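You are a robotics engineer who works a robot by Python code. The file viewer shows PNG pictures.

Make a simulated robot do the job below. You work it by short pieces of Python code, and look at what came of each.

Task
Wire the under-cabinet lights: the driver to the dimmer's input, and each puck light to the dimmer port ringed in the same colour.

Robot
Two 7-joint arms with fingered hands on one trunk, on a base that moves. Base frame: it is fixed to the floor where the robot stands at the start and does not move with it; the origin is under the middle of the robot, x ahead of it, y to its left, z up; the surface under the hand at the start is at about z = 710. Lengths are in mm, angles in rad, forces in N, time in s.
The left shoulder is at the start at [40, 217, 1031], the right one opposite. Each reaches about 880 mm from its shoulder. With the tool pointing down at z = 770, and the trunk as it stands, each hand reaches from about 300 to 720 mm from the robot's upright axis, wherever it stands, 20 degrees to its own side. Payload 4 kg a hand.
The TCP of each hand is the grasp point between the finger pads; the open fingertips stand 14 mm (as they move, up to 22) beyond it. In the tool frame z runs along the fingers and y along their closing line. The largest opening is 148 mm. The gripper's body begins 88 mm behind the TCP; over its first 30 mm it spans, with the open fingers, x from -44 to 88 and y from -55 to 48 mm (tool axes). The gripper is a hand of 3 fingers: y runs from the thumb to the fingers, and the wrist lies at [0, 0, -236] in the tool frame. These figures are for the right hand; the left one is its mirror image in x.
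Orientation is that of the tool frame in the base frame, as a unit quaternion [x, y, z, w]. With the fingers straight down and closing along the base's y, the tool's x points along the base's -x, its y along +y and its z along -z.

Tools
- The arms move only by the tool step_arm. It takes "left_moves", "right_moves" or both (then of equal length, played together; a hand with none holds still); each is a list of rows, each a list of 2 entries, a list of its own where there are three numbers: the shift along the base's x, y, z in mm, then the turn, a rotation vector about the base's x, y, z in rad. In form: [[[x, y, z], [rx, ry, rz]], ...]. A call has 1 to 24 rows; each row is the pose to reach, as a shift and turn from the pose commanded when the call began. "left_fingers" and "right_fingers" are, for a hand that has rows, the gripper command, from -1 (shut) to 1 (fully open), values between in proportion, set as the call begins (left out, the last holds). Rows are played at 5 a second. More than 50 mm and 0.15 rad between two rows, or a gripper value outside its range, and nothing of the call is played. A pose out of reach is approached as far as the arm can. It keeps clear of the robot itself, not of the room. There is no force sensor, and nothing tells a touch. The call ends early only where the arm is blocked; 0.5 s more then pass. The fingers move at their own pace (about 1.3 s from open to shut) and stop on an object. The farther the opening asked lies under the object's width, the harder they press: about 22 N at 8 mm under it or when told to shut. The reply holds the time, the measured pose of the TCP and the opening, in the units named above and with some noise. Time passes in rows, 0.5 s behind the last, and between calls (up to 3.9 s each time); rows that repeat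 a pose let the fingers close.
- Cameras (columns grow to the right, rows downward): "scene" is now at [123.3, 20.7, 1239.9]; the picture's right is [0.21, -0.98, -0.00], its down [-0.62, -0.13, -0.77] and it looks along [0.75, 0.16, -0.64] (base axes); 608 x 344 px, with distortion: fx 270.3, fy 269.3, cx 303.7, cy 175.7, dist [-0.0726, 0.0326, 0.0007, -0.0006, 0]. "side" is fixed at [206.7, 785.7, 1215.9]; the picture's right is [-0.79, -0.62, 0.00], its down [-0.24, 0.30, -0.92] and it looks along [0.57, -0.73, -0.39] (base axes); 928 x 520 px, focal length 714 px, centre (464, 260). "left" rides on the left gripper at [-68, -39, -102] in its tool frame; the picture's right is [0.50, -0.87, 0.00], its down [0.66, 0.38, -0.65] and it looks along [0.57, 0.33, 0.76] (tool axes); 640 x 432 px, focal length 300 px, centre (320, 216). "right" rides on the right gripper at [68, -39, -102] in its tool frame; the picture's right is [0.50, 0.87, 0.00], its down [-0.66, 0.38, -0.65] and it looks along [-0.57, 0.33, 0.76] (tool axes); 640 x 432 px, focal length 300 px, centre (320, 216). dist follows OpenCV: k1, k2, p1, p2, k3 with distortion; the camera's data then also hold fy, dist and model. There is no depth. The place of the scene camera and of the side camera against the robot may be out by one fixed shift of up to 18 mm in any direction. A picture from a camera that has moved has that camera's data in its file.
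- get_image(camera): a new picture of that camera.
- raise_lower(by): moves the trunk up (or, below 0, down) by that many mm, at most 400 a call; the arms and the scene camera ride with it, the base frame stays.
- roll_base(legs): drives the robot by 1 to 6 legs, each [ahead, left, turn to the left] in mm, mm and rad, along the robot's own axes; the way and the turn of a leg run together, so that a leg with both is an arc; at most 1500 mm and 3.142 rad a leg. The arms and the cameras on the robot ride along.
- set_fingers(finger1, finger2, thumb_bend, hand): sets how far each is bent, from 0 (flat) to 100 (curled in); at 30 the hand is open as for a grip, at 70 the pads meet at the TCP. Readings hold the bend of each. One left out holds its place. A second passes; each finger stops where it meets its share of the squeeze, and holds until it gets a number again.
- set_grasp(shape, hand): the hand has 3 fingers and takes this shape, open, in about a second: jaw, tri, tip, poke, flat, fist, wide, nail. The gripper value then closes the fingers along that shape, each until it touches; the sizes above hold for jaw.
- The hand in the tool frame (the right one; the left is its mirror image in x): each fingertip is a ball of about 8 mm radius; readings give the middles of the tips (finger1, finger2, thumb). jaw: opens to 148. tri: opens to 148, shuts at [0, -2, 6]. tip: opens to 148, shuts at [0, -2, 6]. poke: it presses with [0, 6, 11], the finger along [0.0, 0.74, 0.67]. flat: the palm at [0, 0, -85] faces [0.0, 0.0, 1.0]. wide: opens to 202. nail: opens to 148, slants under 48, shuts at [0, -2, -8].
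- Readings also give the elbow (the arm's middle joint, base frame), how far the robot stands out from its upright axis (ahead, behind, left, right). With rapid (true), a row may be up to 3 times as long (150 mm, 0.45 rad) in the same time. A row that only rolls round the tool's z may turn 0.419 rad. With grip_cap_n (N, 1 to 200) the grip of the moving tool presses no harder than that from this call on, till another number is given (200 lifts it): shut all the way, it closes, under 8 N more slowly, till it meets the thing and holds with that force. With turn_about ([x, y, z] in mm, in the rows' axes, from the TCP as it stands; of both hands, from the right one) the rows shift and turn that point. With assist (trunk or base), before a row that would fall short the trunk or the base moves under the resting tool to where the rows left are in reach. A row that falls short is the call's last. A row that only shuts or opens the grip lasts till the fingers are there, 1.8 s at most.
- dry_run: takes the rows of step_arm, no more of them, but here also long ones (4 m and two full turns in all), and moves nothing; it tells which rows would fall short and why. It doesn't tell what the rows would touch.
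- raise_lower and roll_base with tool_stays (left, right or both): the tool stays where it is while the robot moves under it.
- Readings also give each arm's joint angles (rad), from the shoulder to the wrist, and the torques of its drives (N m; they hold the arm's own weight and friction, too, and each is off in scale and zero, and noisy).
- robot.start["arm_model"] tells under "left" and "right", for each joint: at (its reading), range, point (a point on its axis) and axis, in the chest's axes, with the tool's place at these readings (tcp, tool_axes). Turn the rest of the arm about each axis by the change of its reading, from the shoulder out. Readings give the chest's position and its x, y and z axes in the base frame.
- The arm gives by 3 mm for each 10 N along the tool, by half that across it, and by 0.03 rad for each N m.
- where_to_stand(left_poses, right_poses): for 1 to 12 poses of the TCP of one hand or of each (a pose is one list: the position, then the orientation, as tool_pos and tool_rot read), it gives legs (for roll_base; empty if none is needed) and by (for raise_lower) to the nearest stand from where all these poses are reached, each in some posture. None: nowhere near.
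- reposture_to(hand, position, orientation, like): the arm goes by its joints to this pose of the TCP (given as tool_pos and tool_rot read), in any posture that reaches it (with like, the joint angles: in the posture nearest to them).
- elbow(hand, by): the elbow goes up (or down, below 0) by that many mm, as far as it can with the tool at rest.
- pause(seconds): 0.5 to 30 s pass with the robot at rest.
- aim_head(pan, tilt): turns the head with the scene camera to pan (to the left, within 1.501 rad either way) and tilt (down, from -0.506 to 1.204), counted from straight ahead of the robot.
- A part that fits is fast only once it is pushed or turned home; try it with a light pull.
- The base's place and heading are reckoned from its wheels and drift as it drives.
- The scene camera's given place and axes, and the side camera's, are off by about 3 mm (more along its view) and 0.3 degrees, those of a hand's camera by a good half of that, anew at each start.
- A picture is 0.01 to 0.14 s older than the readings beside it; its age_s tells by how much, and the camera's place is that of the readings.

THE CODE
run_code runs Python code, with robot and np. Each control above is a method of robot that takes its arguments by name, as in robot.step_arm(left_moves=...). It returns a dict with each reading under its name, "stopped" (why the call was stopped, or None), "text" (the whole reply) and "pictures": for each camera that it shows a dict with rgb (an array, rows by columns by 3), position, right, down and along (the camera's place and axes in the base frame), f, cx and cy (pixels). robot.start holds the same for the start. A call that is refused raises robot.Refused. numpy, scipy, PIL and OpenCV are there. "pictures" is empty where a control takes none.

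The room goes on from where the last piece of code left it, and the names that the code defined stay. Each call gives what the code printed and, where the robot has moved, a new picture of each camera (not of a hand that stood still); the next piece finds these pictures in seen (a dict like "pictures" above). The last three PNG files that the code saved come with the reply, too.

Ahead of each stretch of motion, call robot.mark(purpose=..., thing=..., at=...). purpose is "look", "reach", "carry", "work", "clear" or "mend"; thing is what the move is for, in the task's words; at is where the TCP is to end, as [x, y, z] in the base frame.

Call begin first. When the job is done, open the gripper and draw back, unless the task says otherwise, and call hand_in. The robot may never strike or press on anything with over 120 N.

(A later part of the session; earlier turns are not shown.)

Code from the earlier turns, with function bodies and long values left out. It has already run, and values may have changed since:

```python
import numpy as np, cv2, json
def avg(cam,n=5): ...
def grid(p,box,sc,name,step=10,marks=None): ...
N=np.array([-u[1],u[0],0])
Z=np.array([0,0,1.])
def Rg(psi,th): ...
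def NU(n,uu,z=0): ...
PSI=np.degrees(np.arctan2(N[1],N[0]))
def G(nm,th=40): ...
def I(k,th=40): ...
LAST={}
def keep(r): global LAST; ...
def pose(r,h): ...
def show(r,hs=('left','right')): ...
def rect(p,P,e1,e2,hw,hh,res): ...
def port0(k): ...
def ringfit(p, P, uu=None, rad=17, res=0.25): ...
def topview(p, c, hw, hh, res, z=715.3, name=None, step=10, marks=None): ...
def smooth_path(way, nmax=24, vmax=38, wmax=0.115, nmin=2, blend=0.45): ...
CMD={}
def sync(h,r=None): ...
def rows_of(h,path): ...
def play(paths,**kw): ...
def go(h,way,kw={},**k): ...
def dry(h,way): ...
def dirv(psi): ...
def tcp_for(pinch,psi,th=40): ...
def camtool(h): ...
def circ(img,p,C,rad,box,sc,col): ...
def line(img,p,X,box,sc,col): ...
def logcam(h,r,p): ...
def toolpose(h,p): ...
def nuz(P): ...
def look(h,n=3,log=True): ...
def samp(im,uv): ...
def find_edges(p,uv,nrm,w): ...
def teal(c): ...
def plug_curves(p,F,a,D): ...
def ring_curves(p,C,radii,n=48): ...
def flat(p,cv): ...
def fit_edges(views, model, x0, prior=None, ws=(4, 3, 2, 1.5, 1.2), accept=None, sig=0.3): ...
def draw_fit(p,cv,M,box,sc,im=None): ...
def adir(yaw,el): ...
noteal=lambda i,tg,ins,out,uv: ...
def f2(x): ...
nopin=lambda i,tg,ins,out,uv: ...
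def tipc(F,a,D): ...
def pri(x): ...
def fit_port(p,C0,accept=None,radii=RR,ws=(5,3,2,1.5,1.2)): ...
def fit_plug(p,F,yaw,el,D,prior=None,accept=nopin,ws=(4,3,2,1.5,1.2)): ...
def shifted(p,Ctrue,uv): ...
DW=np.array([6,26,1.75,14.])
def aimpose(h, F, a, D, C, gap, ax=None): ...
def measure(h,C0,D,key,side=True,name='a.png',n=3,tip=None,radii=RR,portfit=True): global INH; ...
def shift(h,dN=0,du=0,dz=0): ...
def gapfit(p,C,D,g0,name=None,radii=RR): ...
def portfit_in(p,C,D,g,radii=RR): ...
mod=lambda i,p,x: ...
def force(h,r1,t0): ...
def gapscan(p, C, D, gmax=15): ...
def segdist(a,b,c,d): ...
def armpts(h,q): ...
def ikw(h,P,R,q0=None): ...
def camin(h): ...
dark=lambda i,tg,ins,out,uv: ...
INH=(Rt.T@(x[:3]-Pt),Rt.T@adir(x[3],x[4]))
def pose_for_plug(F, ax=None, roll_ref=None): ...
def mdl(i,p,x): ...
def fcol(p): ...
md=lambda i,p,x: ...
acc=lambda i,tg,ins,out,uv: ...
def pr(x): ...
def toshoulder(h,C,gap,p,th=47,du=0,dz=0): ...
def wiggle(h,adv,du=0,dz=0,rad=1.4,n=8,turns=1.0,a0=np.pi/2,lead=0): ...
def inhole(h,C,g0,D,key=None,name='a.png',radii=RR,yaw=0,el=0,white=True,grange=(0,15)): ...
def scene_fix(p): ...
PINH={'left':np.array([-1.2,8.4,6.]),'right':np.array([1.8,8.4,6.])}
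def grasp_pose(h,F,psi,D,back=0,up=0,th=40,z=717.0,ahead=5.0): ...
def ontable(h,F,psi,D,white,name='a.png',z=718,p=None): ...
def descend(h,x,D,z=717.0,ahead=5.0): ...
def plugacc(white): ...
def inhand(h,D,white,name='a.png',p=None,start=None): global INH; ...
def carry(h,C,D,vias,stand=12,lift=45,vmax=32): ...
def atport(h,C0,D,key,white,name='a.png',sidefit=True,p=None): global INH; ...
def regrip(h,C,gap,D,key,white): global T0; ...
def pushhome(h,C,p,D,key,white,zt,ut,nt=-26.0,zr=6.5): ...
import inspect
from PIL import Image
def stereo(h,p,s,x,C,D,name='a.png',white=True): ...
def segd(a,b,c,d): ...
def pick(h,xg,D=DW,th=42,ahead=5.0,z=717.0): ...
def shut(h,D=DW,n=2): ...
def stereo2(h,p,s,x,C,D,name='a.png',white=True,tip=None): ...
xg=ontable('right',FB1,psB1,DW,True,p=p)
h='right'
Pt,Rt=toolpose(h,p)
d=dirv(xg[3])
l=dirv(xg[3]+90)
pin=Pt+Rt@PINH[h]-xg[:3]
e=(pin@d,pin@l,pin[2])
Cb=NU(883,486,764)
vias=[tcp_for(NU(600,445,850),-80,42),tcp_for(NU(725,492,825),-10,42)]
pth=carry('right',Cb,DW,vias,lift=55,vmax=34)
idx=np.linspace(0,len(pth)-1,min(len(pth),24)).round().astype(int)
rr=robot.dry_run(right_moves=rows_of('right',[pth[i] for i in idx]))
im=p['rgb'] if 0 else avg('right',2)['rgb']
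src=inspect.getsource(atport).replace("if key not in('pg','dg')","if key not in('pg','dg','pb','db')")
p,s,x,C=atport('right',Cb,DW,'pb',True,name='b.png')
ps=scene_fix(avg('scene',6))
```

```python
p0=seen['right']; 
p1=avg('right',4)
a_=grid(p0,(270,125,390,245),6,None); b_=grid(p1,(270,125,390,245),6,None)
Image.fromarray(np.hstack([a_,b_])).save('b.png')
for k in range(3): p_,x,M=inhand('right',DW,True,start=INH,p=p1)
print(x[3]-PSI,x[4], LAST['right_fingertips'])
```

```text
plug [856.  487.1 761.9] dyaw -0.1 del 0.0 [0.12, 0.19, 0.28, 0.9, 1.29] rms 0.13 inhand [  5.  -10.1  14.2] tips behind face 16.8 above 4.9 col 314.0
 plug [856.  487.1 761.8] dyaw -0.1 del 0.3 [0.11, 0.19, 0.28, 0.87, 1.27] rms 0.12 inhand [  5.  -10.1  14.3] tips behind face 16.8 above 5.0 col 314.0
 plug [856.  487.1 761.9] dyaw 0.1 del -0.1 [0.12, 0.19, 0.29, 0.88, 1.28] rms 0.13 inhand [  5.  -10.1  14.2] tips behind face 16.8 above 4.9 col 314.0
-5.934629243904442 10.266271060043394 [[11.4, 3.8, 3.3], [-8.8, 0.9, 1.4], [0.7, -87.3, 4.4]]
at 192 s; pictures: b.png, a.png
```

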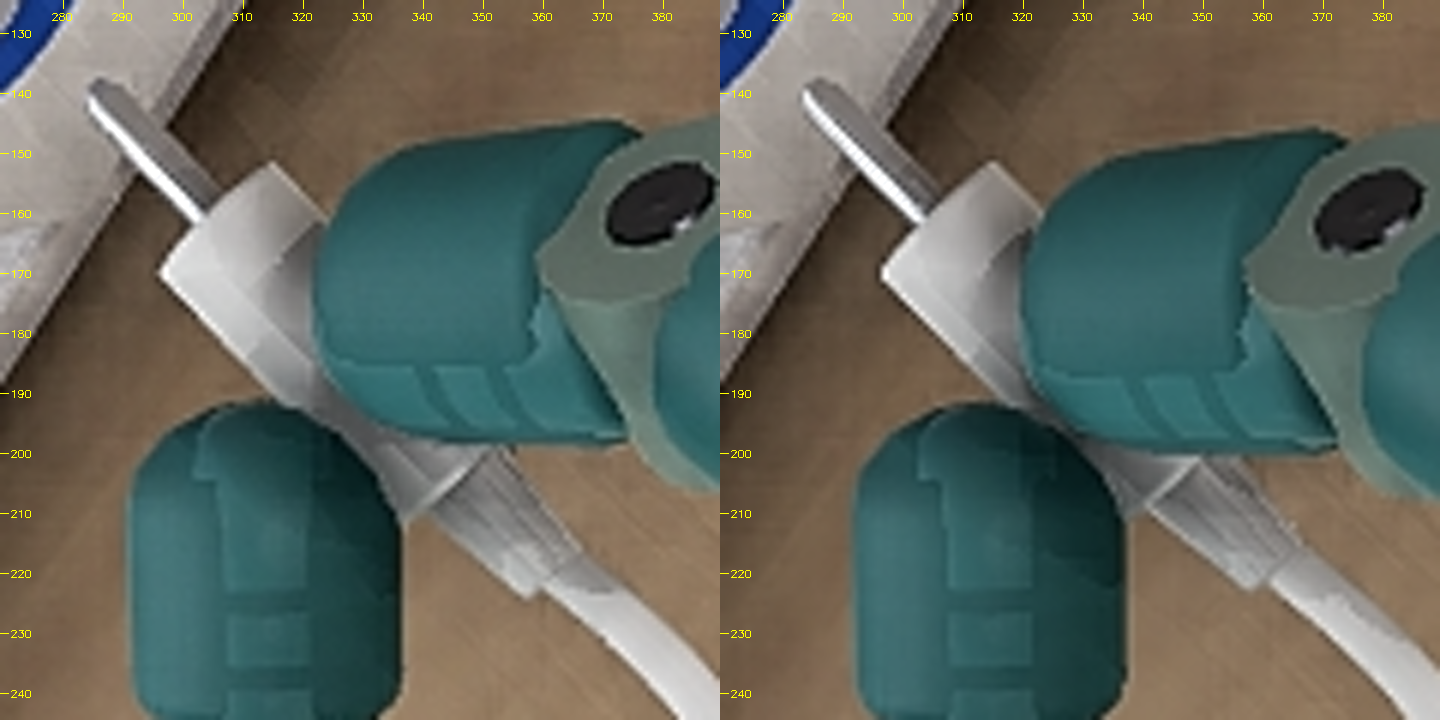

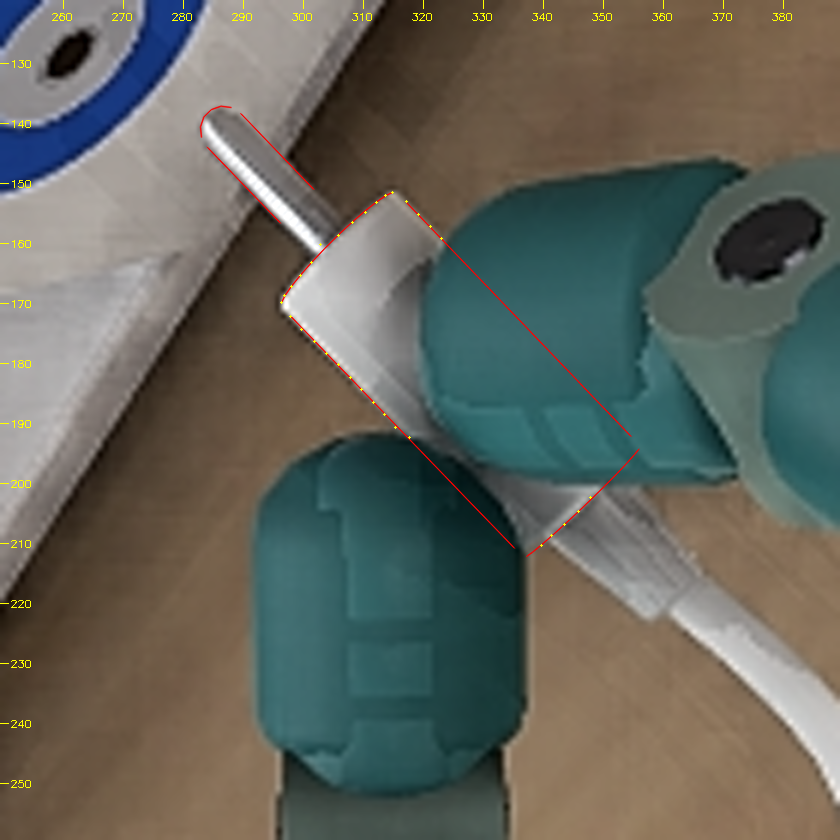

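```python
robot.mark(purpose='mend',thing="slipping plug of the long cable: set it down and grip anew",at=(CMD['right'][0]+NU(-60,0,-39)).tolist())
r=play({'right':[shift('right',-20,0,-1),shift('right',-43,0,-5),shift('right',-56,0,-20),shift('right',-60,0,-33),shift('right',-60,0,-39)]})
pa=avg('right',1)
r=keep(robot.set_fingers(finger1=63,finger2=63,hand='right'))
p=look('right',4)
xg=ontable('right',NU(796,487,717),PSI-5,DW,True,p=p)
grid(pa,(250,110,410,260),5,'b.png');
```

```text
right at [ 853.7 -333.6  728.8] NUz [779.8 481.6 728.8] err NUz [-0.8 -0.4 -0.4] rot mrad [ 2.5  0.7 -2.9] t 193.6
right tcp(cam) [779.5 481.2 730.7] err [-1.1 -0.8  1.6] rot mrad NUz [ 3.1 -0.6 -1.8] pinch [776.5 481.3 720.9]
 plug [796.6 489.  718.2] [3.29, 0.09] [0.14, 0.2, 0.31, 0.53, 0.77] rms 0.16 n 41
at 195 s; pictures: scene, right, side, a.png, b.png
```

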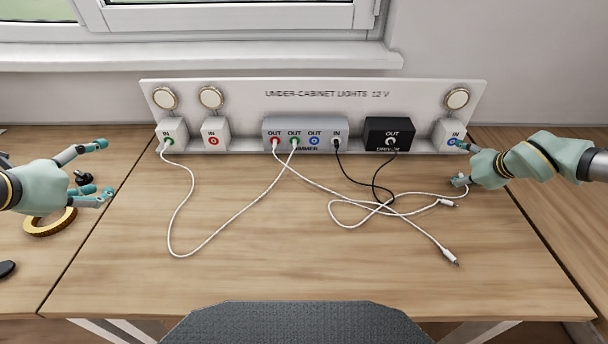

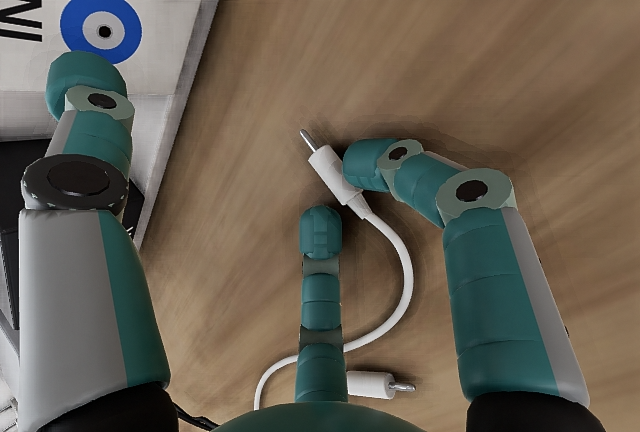

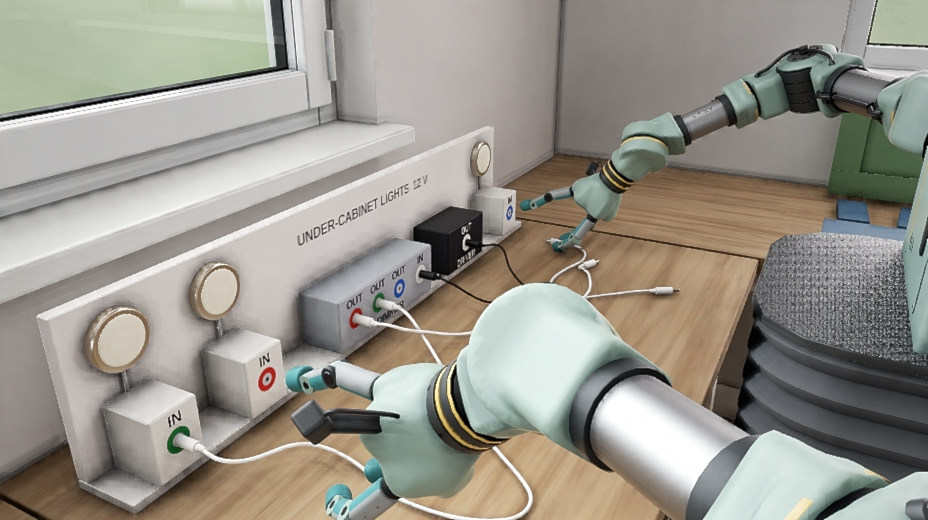

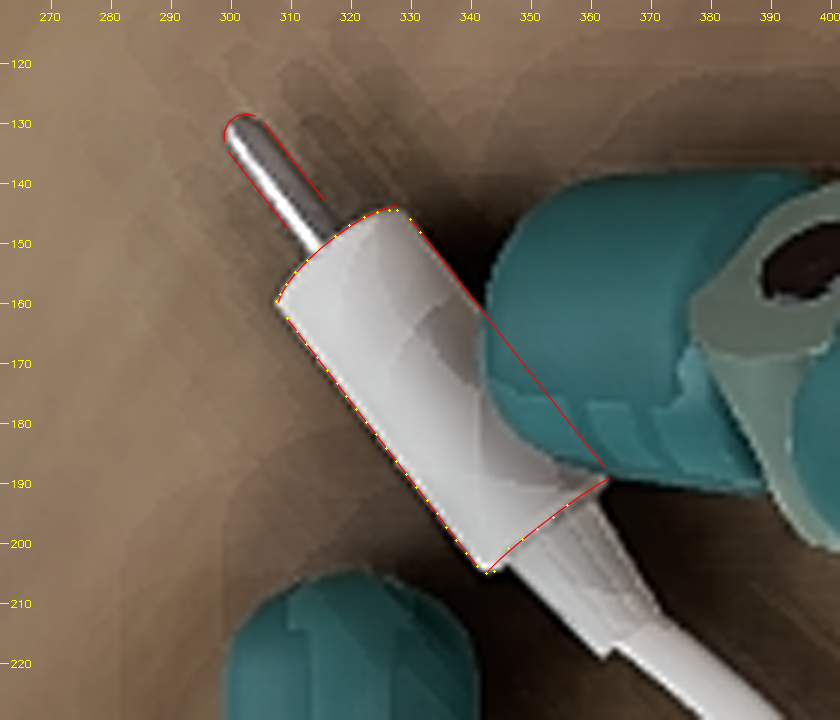

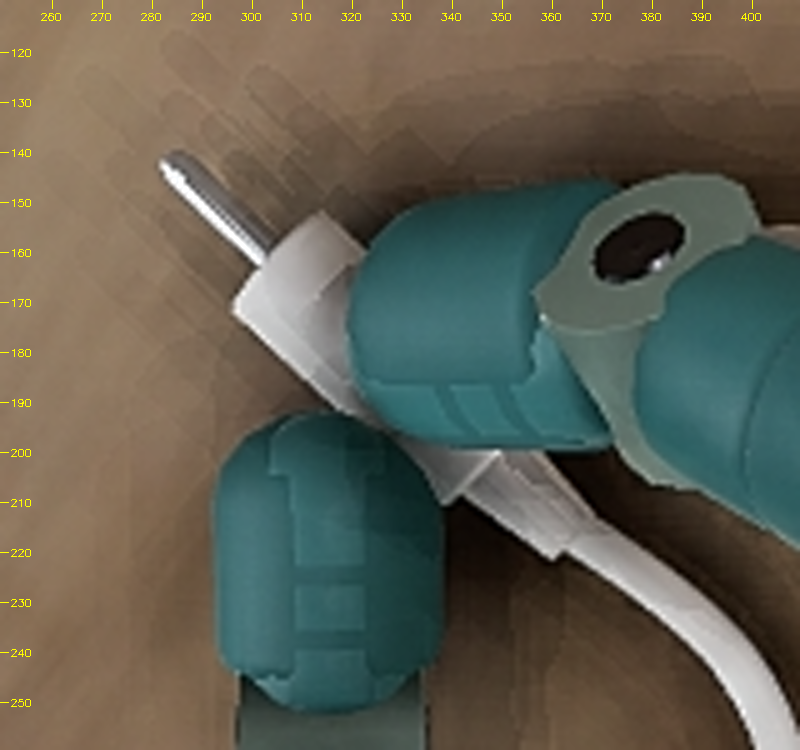

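```python
h='right'
gp=grasp_pose(h,xg[:3],xg[3],DW,th=42,ahead=4.5,z=717.3)
robot.mark(purpose='mend',thing="plug of the long cable: grip anew",at=gp[0].tolist())
mid=((CMD[h][0]+gp[0])/2+Z*3,gp[1])
r=go(h,[mid,gp],vmax=6,wmax=0.07)
p=look(h,3); xg2=ontable(h,xg[:3],xg[3],DW,True,p=p,name='b.png')
Pt,Rt=toolpose(h,p); d=dirv(xg2[3]); l=dirv(xg2[3]+90); pin=Pt+Rt@PINH[h]-xg2[:3]; e=(pin@d,pin@l,pin[2]); print(e,xg2[3]-xg[3])
if abs(e[0]+21.5)<2.3 and abs(e[1])<3 and e[2]<2.0 and abs(xg2[3]-xg[3])<7: p,x,M=shut('right')
```

```text
right at [ 852.4 -335.9  729. ] NUz [778.1 483.6 729. ] err NUz [ 0.4 -1.2  1.6] rot mrad [ 7.7 -2.   1.6] t 196.8
right tcp(cam) [778.1 483.7 730.2] err [ 0.4 -1.2  2.8] rot mrad NUz [6.8 1.  1.7] pinch [775.9 483.4 720.1]
 plug [795.5 489.8 719.2] [3.29, -0.19] [0.22, 0.21, 0.35, 0.5, 0.62] rms 0.17 n 48
(np.float64(-20.170788450431967), np.float64(2.1330313834317676), np.float64(0.9744941725361969)) 5.905377684234381e-05
[[10.1, 4.3, 1.8], [-12.1, 5.0, 3.0]] [70.0, 68.0, 30.0]
[[9.4, 1.2, 0.2], [-10.8, 2.9, 1.8]] [71.0, 70.0, 30.0]
right tcp(cam) [777.5 485.2 725.9] err [-0.3  0.3 -1.5] rot mrad NUz [ 6.8 -1.8  2.4] pinch [775.2 484.8 715.8]
 plug [798.4 490.4 724.1] dyaw 0.5 del -0.2 [0.35, 0.31, 0.45, 0.77, 0.9] rms 0.17 inhand [  2.7 -14.7  15.6] tips behind face 22.2 above 0.4 col 312.5
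at 199 s; pictures: scene, right, side, b.png, a.png
```

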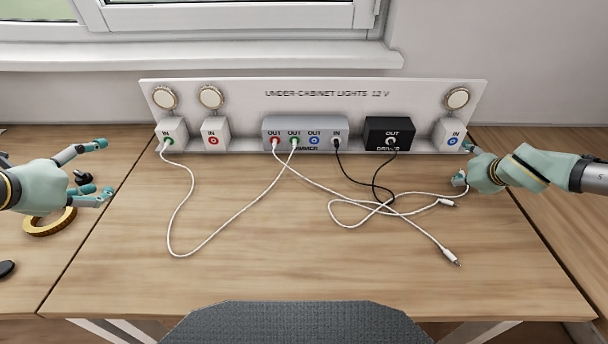

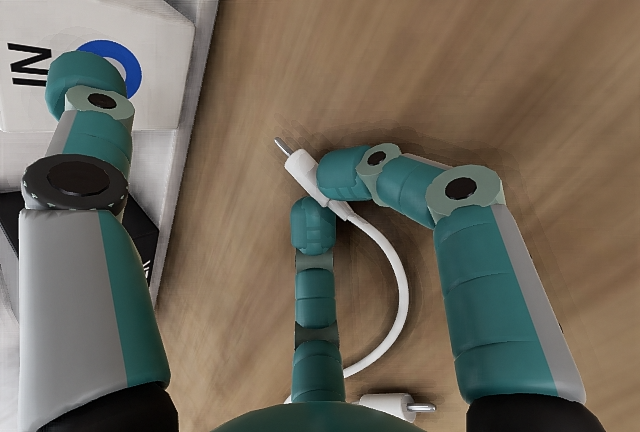

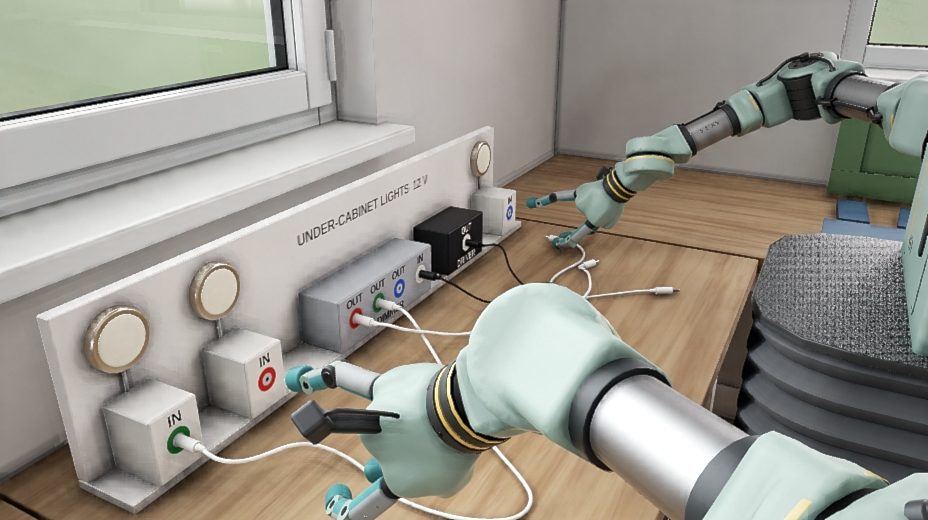

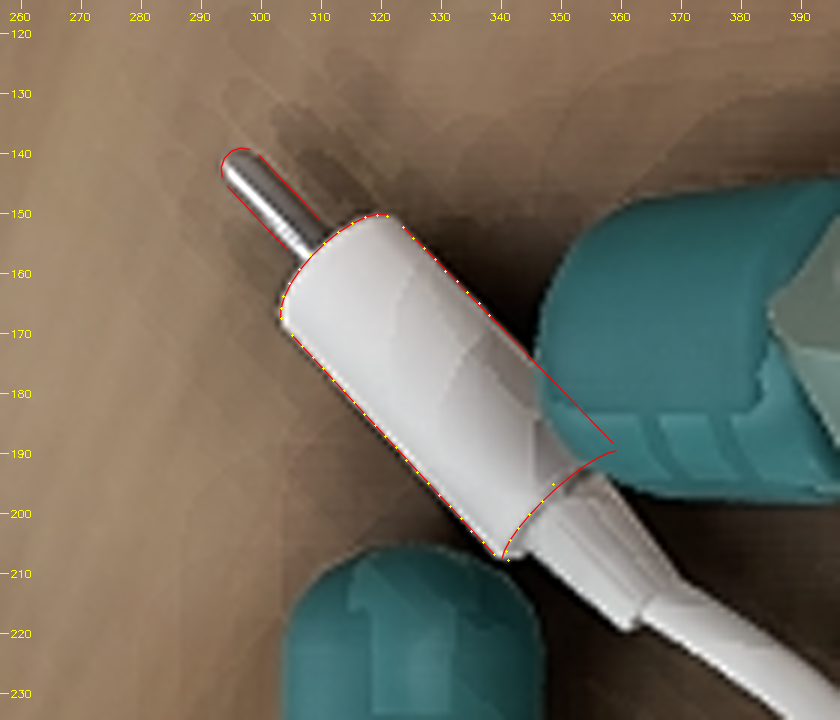

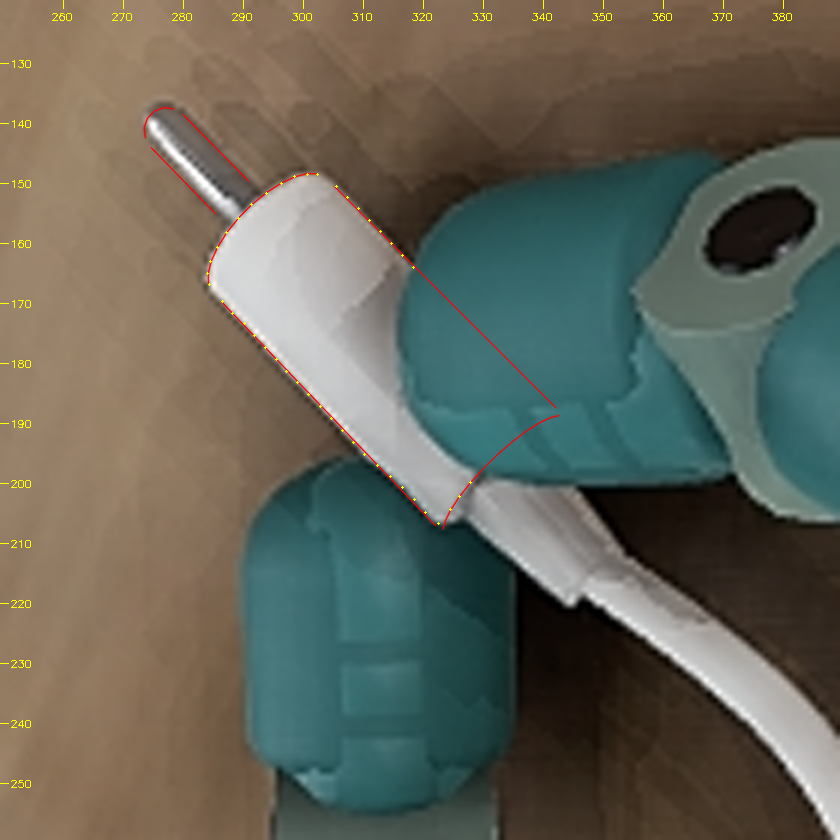

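```python
Cb=NU(882.6,483.6,764.5)
end=pose_for_plug(Cb-N*(9+14))
robot.mark(purpose='carry',thing="plug of the long cable to the blue puck light's socket",at=end[0].tolist())
pth=smooth_path([CMD['right'],(CMD['right'][0]+NU(3,-2,46),end[1]),end],vmax=18,wmax=0.1)
print([(nuz(q[0]+q[1]@np.array([0.7,-87.3,4.4]))).round().tolist() for q in pth])
r=play({'right':pth})
p,s,x,C=atport('right',Cb,DW,'pb',True,name='b.png')
x3,Cn=stereo2('right',p,s,x,C,DW)
```

```text
[[846.0, 493.0, 788.0], [847.0, 490.0, 800.0], [850.0, 487.0, 814.0], [862.0, 484.0, 823.0], [877.0, 483.0, 823.0], [893.0, 483.0, 822.0], [903.0, 482.0, 820.0], [908.0, 482.0, 820.0]]
right at [ 909.5 -322.5  767.2] NUz [836.7 480.7 767.2] err NUz [-1.6 -0.   0.2] rot mrad [3.5 4.9 2.2] t 200.6
right tcp(cam) [836.7 481.1 767.6] err [-1.7  0.4  0.6] rot mrad NUz [ 3.7 -3.8  2.4] pinch [834.1 481.  757.6]
 plug [857.2 484.7 766. ] dyaw -0.2 del 0.3 [0.28, 0.32, 0.44, 0.86, 1.05] rms 0.20 inhand [  3.5 -14.8  14.4] tips behind face 21.5 above -0.5 col 313.0
 port [883.4 483.3 765. ] [0.13, 0.15, 0.2, 0.02] rms 0.13 | mono tip-port [-12.14, 1.46, 1.02] yaw -0.0 el 0.1
 stereo2 tip-port [-11.12, 0.62, -0.32] yaw -0.1 el 0.2 delta -1.5 scale 0.000 [0.31, 0.4, 0.55, 0.75, 0.98, 0.83, 0.01] rms 0.18 [43, 24]
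at 201 s; pictures: scene, right, side, b.png, a.png
```

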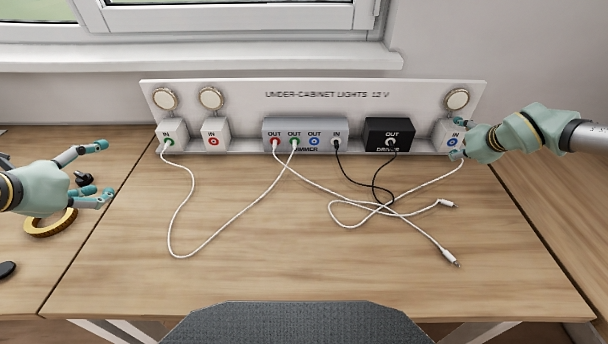

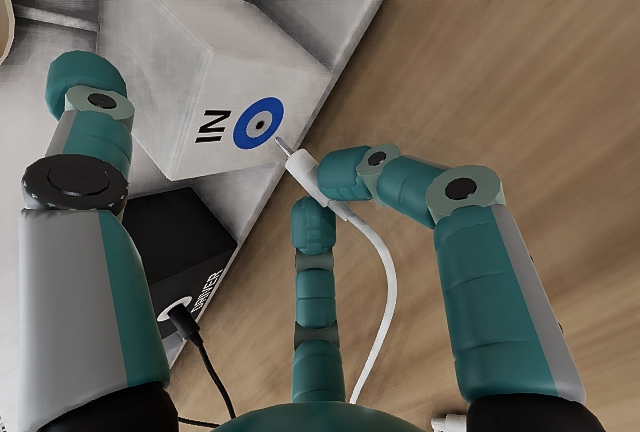

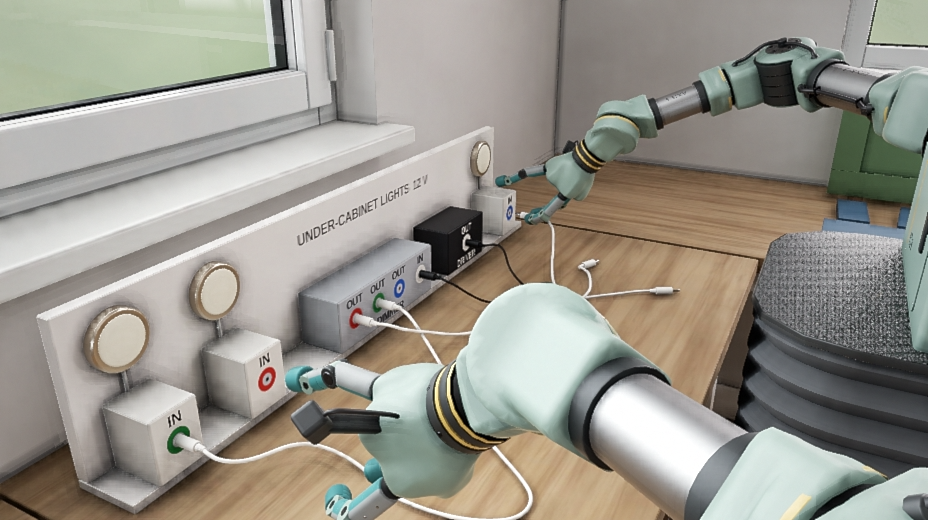

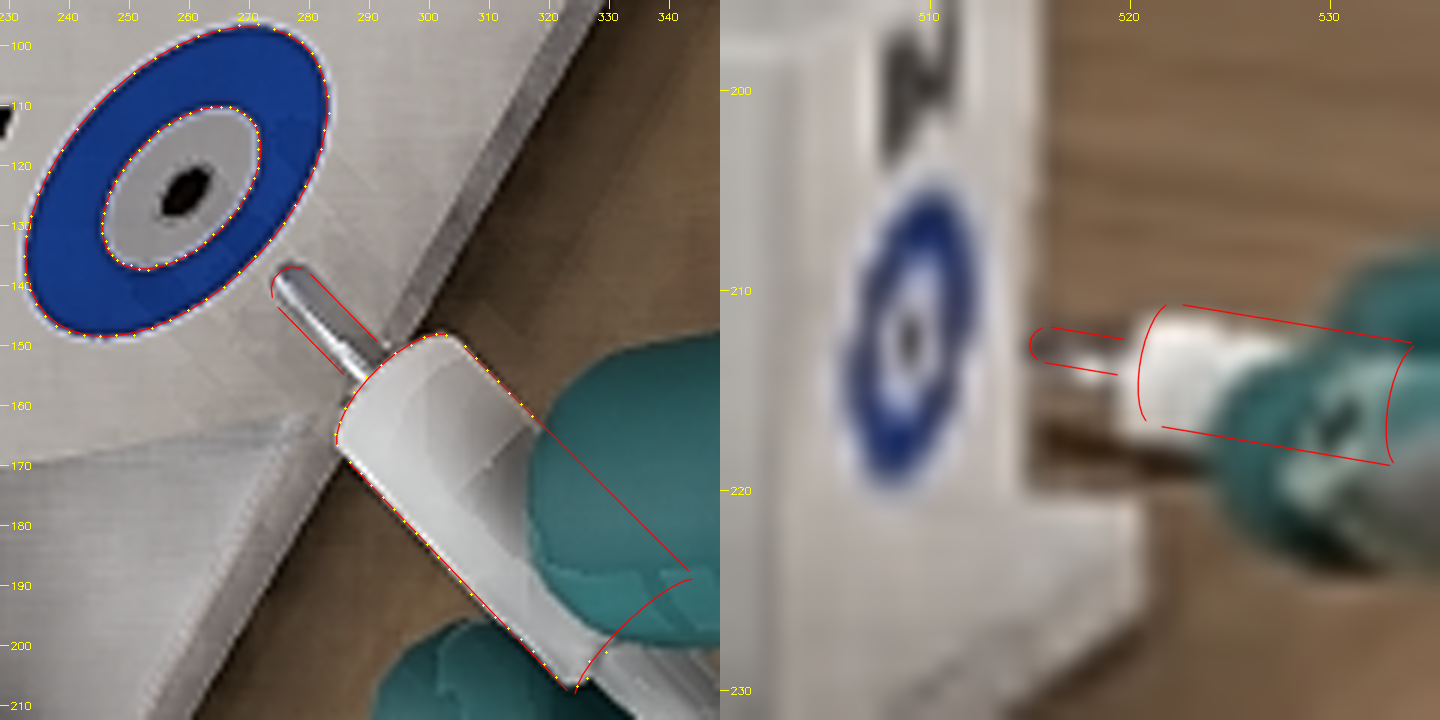

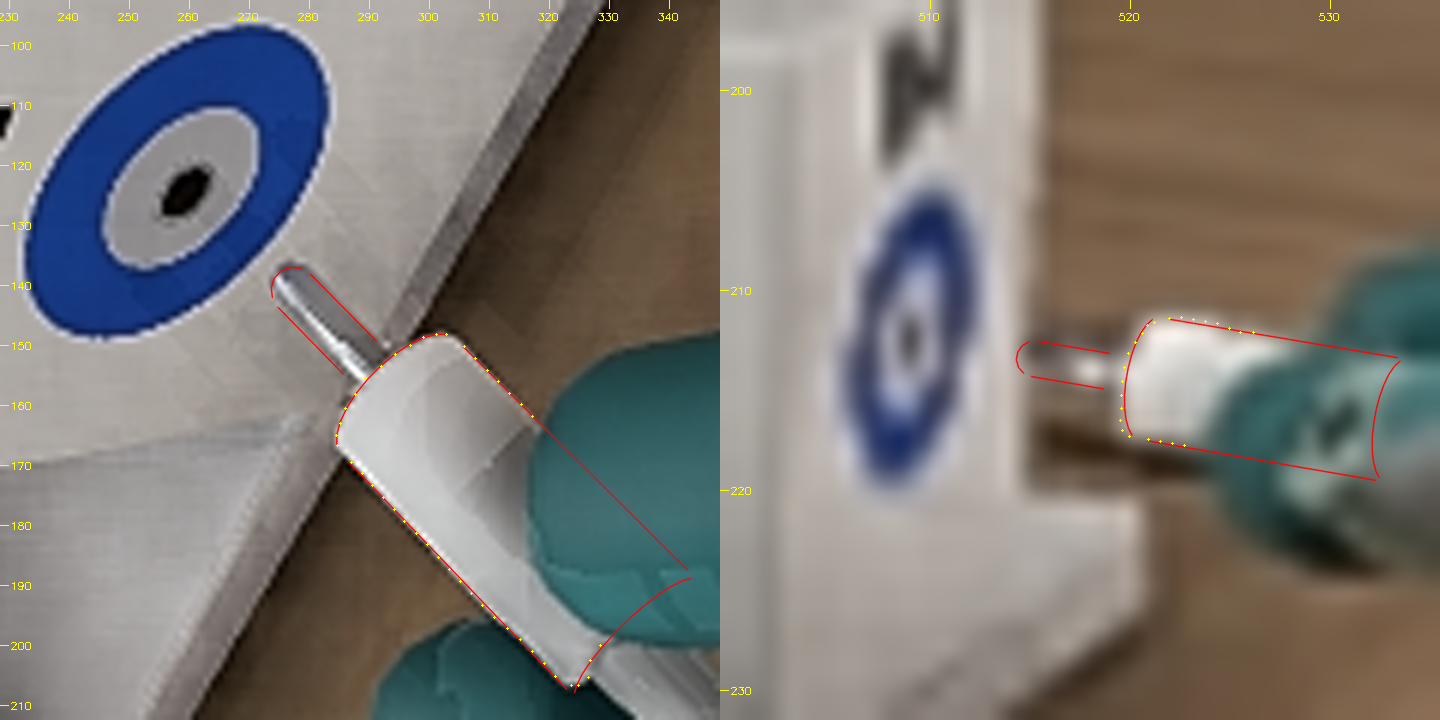

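```python
r=go('right',[shift('right',8.0,-0.5,0.6)],vmax=6); T0=r['right_joint torques']
p,s,x,C=atport('right',C,DW,'pb',True,name='b.png')
x3,Cn=stereo2('right',p,s,x,C,DW)
```

```text
right at [ 918.4 -321.3  766.7] NUz [845.7 481.1 766.7] err NUz [-0.6  0.9 -0.9] rot mrad [3.5 4.9 2.2] t 201.6
right tcp(cam) [845.  481.  766.7] err [-1.3  0.8 -0.9] rot mrad NUz [ 3.5 -6.   2.6] pinch [842.4 481.  756.7]
 plug [865.5 484.7 765.1] dyaw -1.3 del 1.5 [0.29, 0.33, 0.47, 0.88, 1.04] rms 0.22 inhand [  3.6 -14.8  14.4] tips behind face 21.6 above 0.1 col 313.0
 port [882.1 483.7 764. ] [0.12, 0.15, 0.21, 0.02] rms 0.11 | mono tip-port [-2.62, 1.37, 1.48] yaw -1.3 el 1.5
 stereo2 tip-port [-1.96, 0.49, 0.08] yaw -0.9 el 0.9 delta -0.5 scale 0.006 [0.32, 0.42, 0.58, 0.88, 1.16, 0.87, 0.01] rms 0.20 [42, 23]
at 202 s; pictures: scene, right, side, b.png, a.png
```

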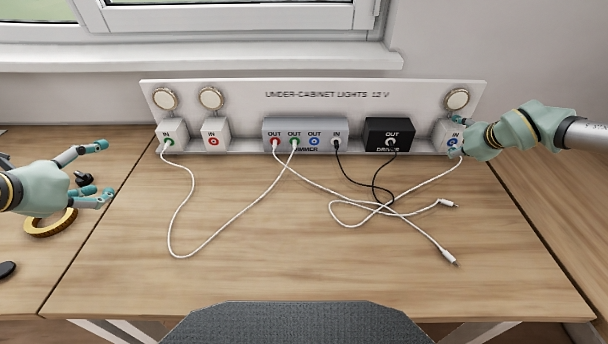

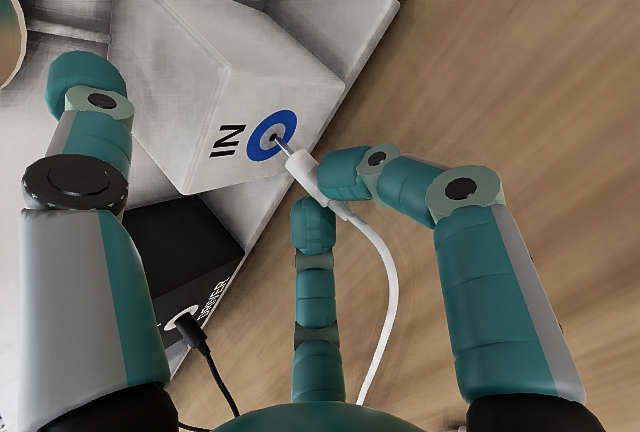

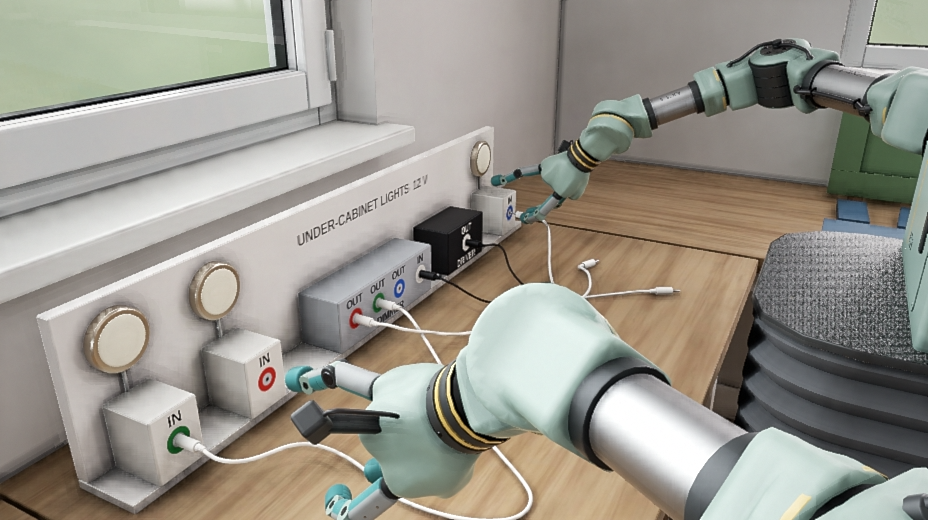

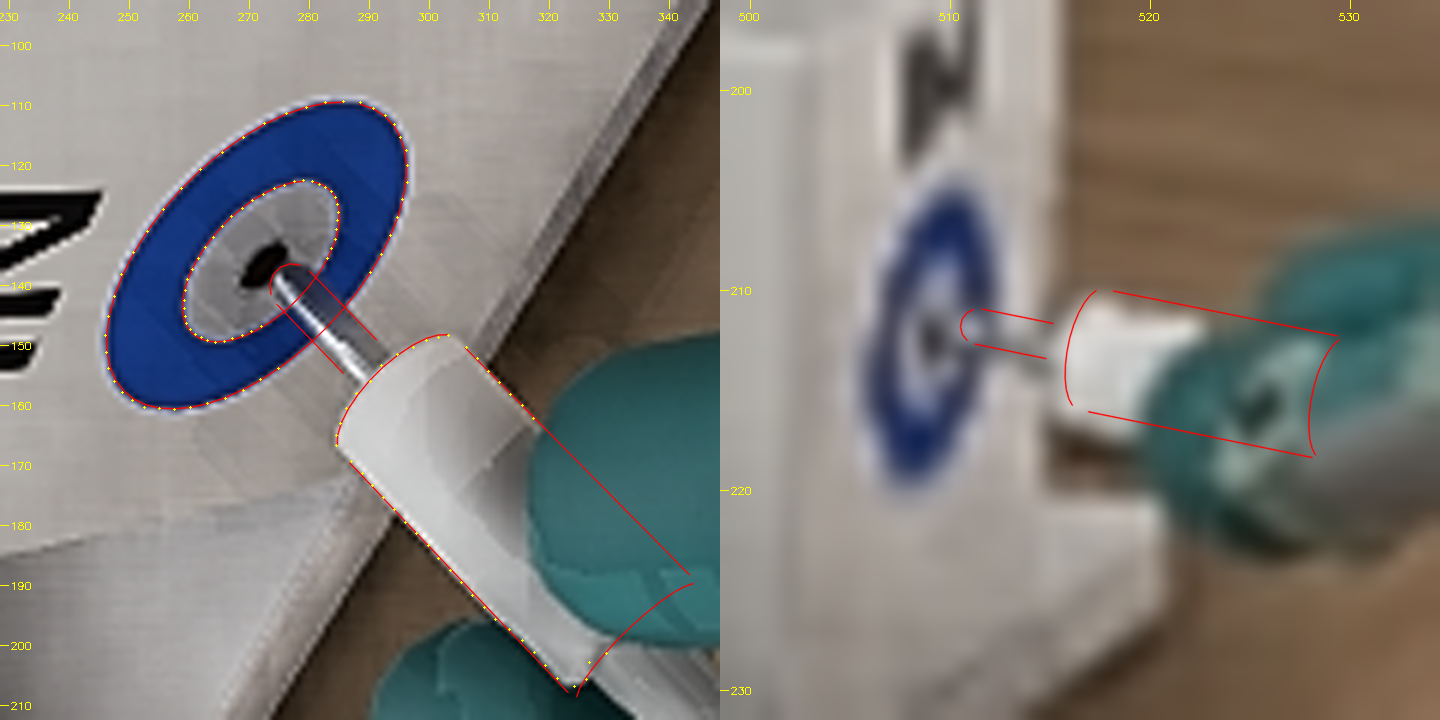

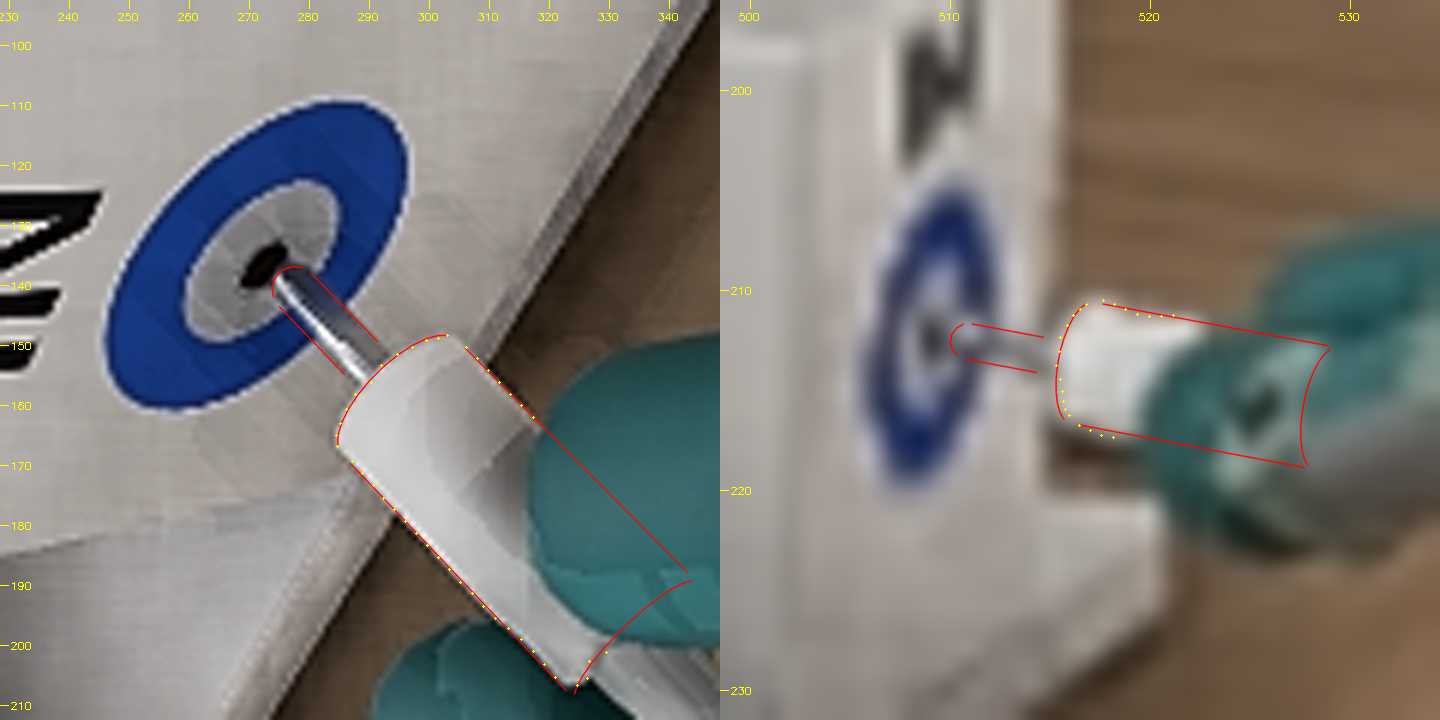

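```python
robot.mark(purpose='work',thing="push the plug into the blue puck light's socket",at=(C-26*N+7*Z).tolist())
r=play({'right':[shift('right',1.3,-0.4,0.1),shift('right',3.0,-0.5,0.2),shift('right',5,-0.5,0.3),shift('right',7,-0.5,0.6),shift('right',8.8,-0.5,1.0),shift('right',10.2,-0.5,1.4)]})
print(r['right_fingertips'][:2],force('right',r,T0)[0])
p,C,x=inhole('right',C,9,DW,'pb',grange=(5,15))
```

```text
right at [ 926.1 -318.3  767.3] NUz [853.8 479.6 767.3] err NUz [-2.7 -0.2 -1.7] rot mrad [-0.1  5.5 -0.5] t 203.3
[[10.7, 2.8, 0.6], [-10.3, 3.8, 2.2]] [2.5 0.7 0.5]
right tcp(cam) [856.  480.1 767.4] err [-0.5  0.3 -1.6] rot mrad NUz [ 2.7 -6.5 -0.3] pinch [853.4 480.  757.4]
 port [884.  483.2 764.2] [0.1, 0.13, 0.19] rms 0.19
 scan gap 7.6 score 40
 face-port [-7.99, -0.23, -0.1] yaw -1.2 el 0.8 [0.11, 0.11, 0.15, 0.57, 0.71] rms 0.14 | rim-port [-34.   -0.8  -0.5] | tips rel rim [ 4.4 -2.2  0.5] | tcp-port [-28.   -3.1   3.2]
at 203 s; pictures: scene, right, side, a.png
```

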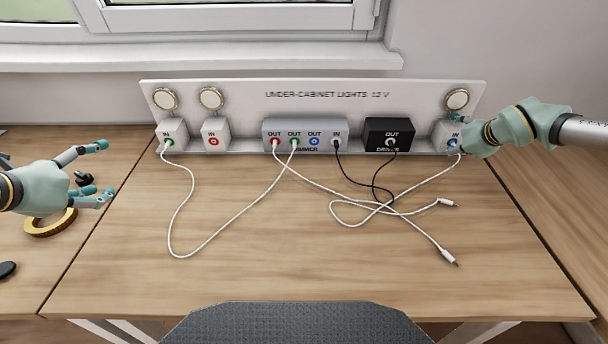

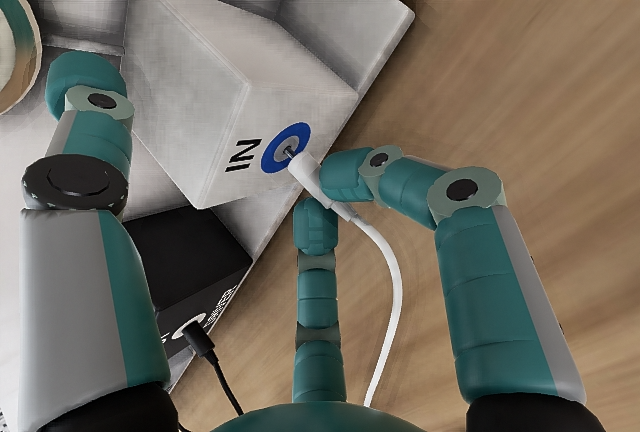

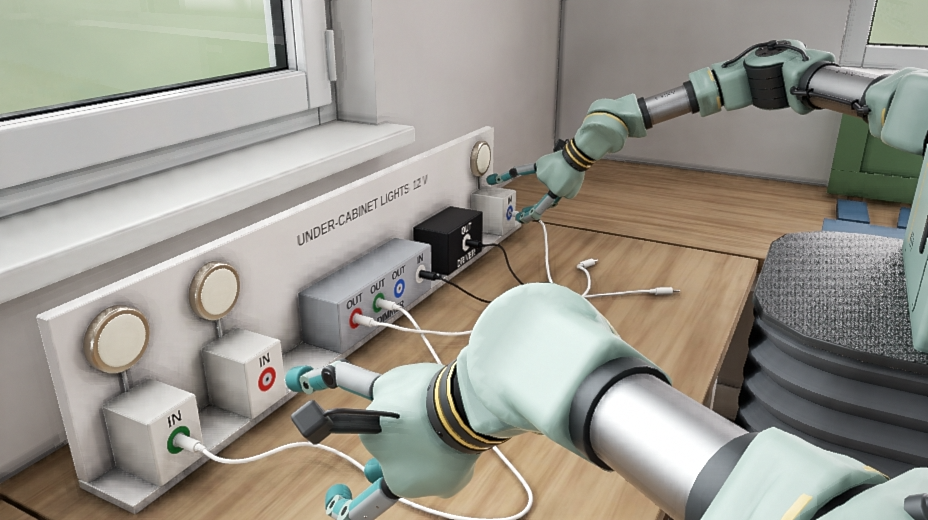

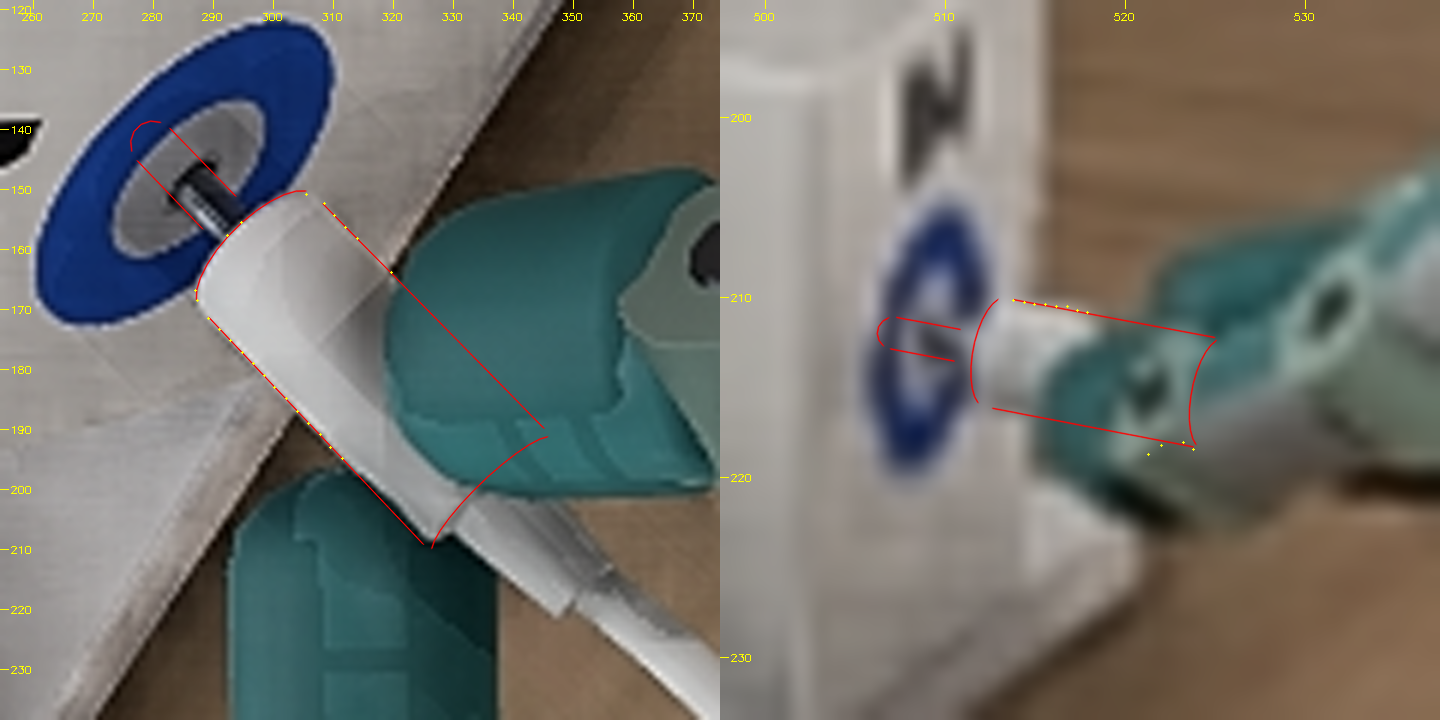

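```python
r=play({'right':[shift('right',1.2,0.2,0.4),shift('right',2.4,0.3,0.8),shift('right',3.4,0.3,1.1)]})
print(r['right_fingertips'][:2],force('right',r,T0)[0])
p,C,x=inhole('right',C,7,DW,'pb',grange=(2,10))
```

```text
right at [ 928.1 -319.3  768.6] NUz [855.6 480.9 768.6] err NUz [-4.3  0.9 -1.5] rot mrad [-0.1  5.5 -0.5] t 203.9
[[10.7, 2.8, 0.6], [-10.3, 3.8, 2.2]] [4.8 0.6 0.3]
right tcp(cam) [856.1 479.7 768.1] err [-3.8 -0.3 -1.9] rot mrad NUz [ 2.9 -8.7  0.6] pinch [853.5 479.7 758.2]
 port [882.6 482.7 764.4] [0.1, 0.14, 0.2] rms 0.17
 scan gap 6.6 score 40
 face-port [-6.86, -0.16, 0.0] yaw -1.0 el 0.4 [0.11, 0.12, 0.16, 0.66, 0.85] rms 0.18 | rim-port [-32.9  -0.6  -0.2] | tips rel rim [ 4.8 -2.2  0.8] | tcp-port [-26.5  -3.    3.8]
at 204 s; pictures: scene, side, a.png
```

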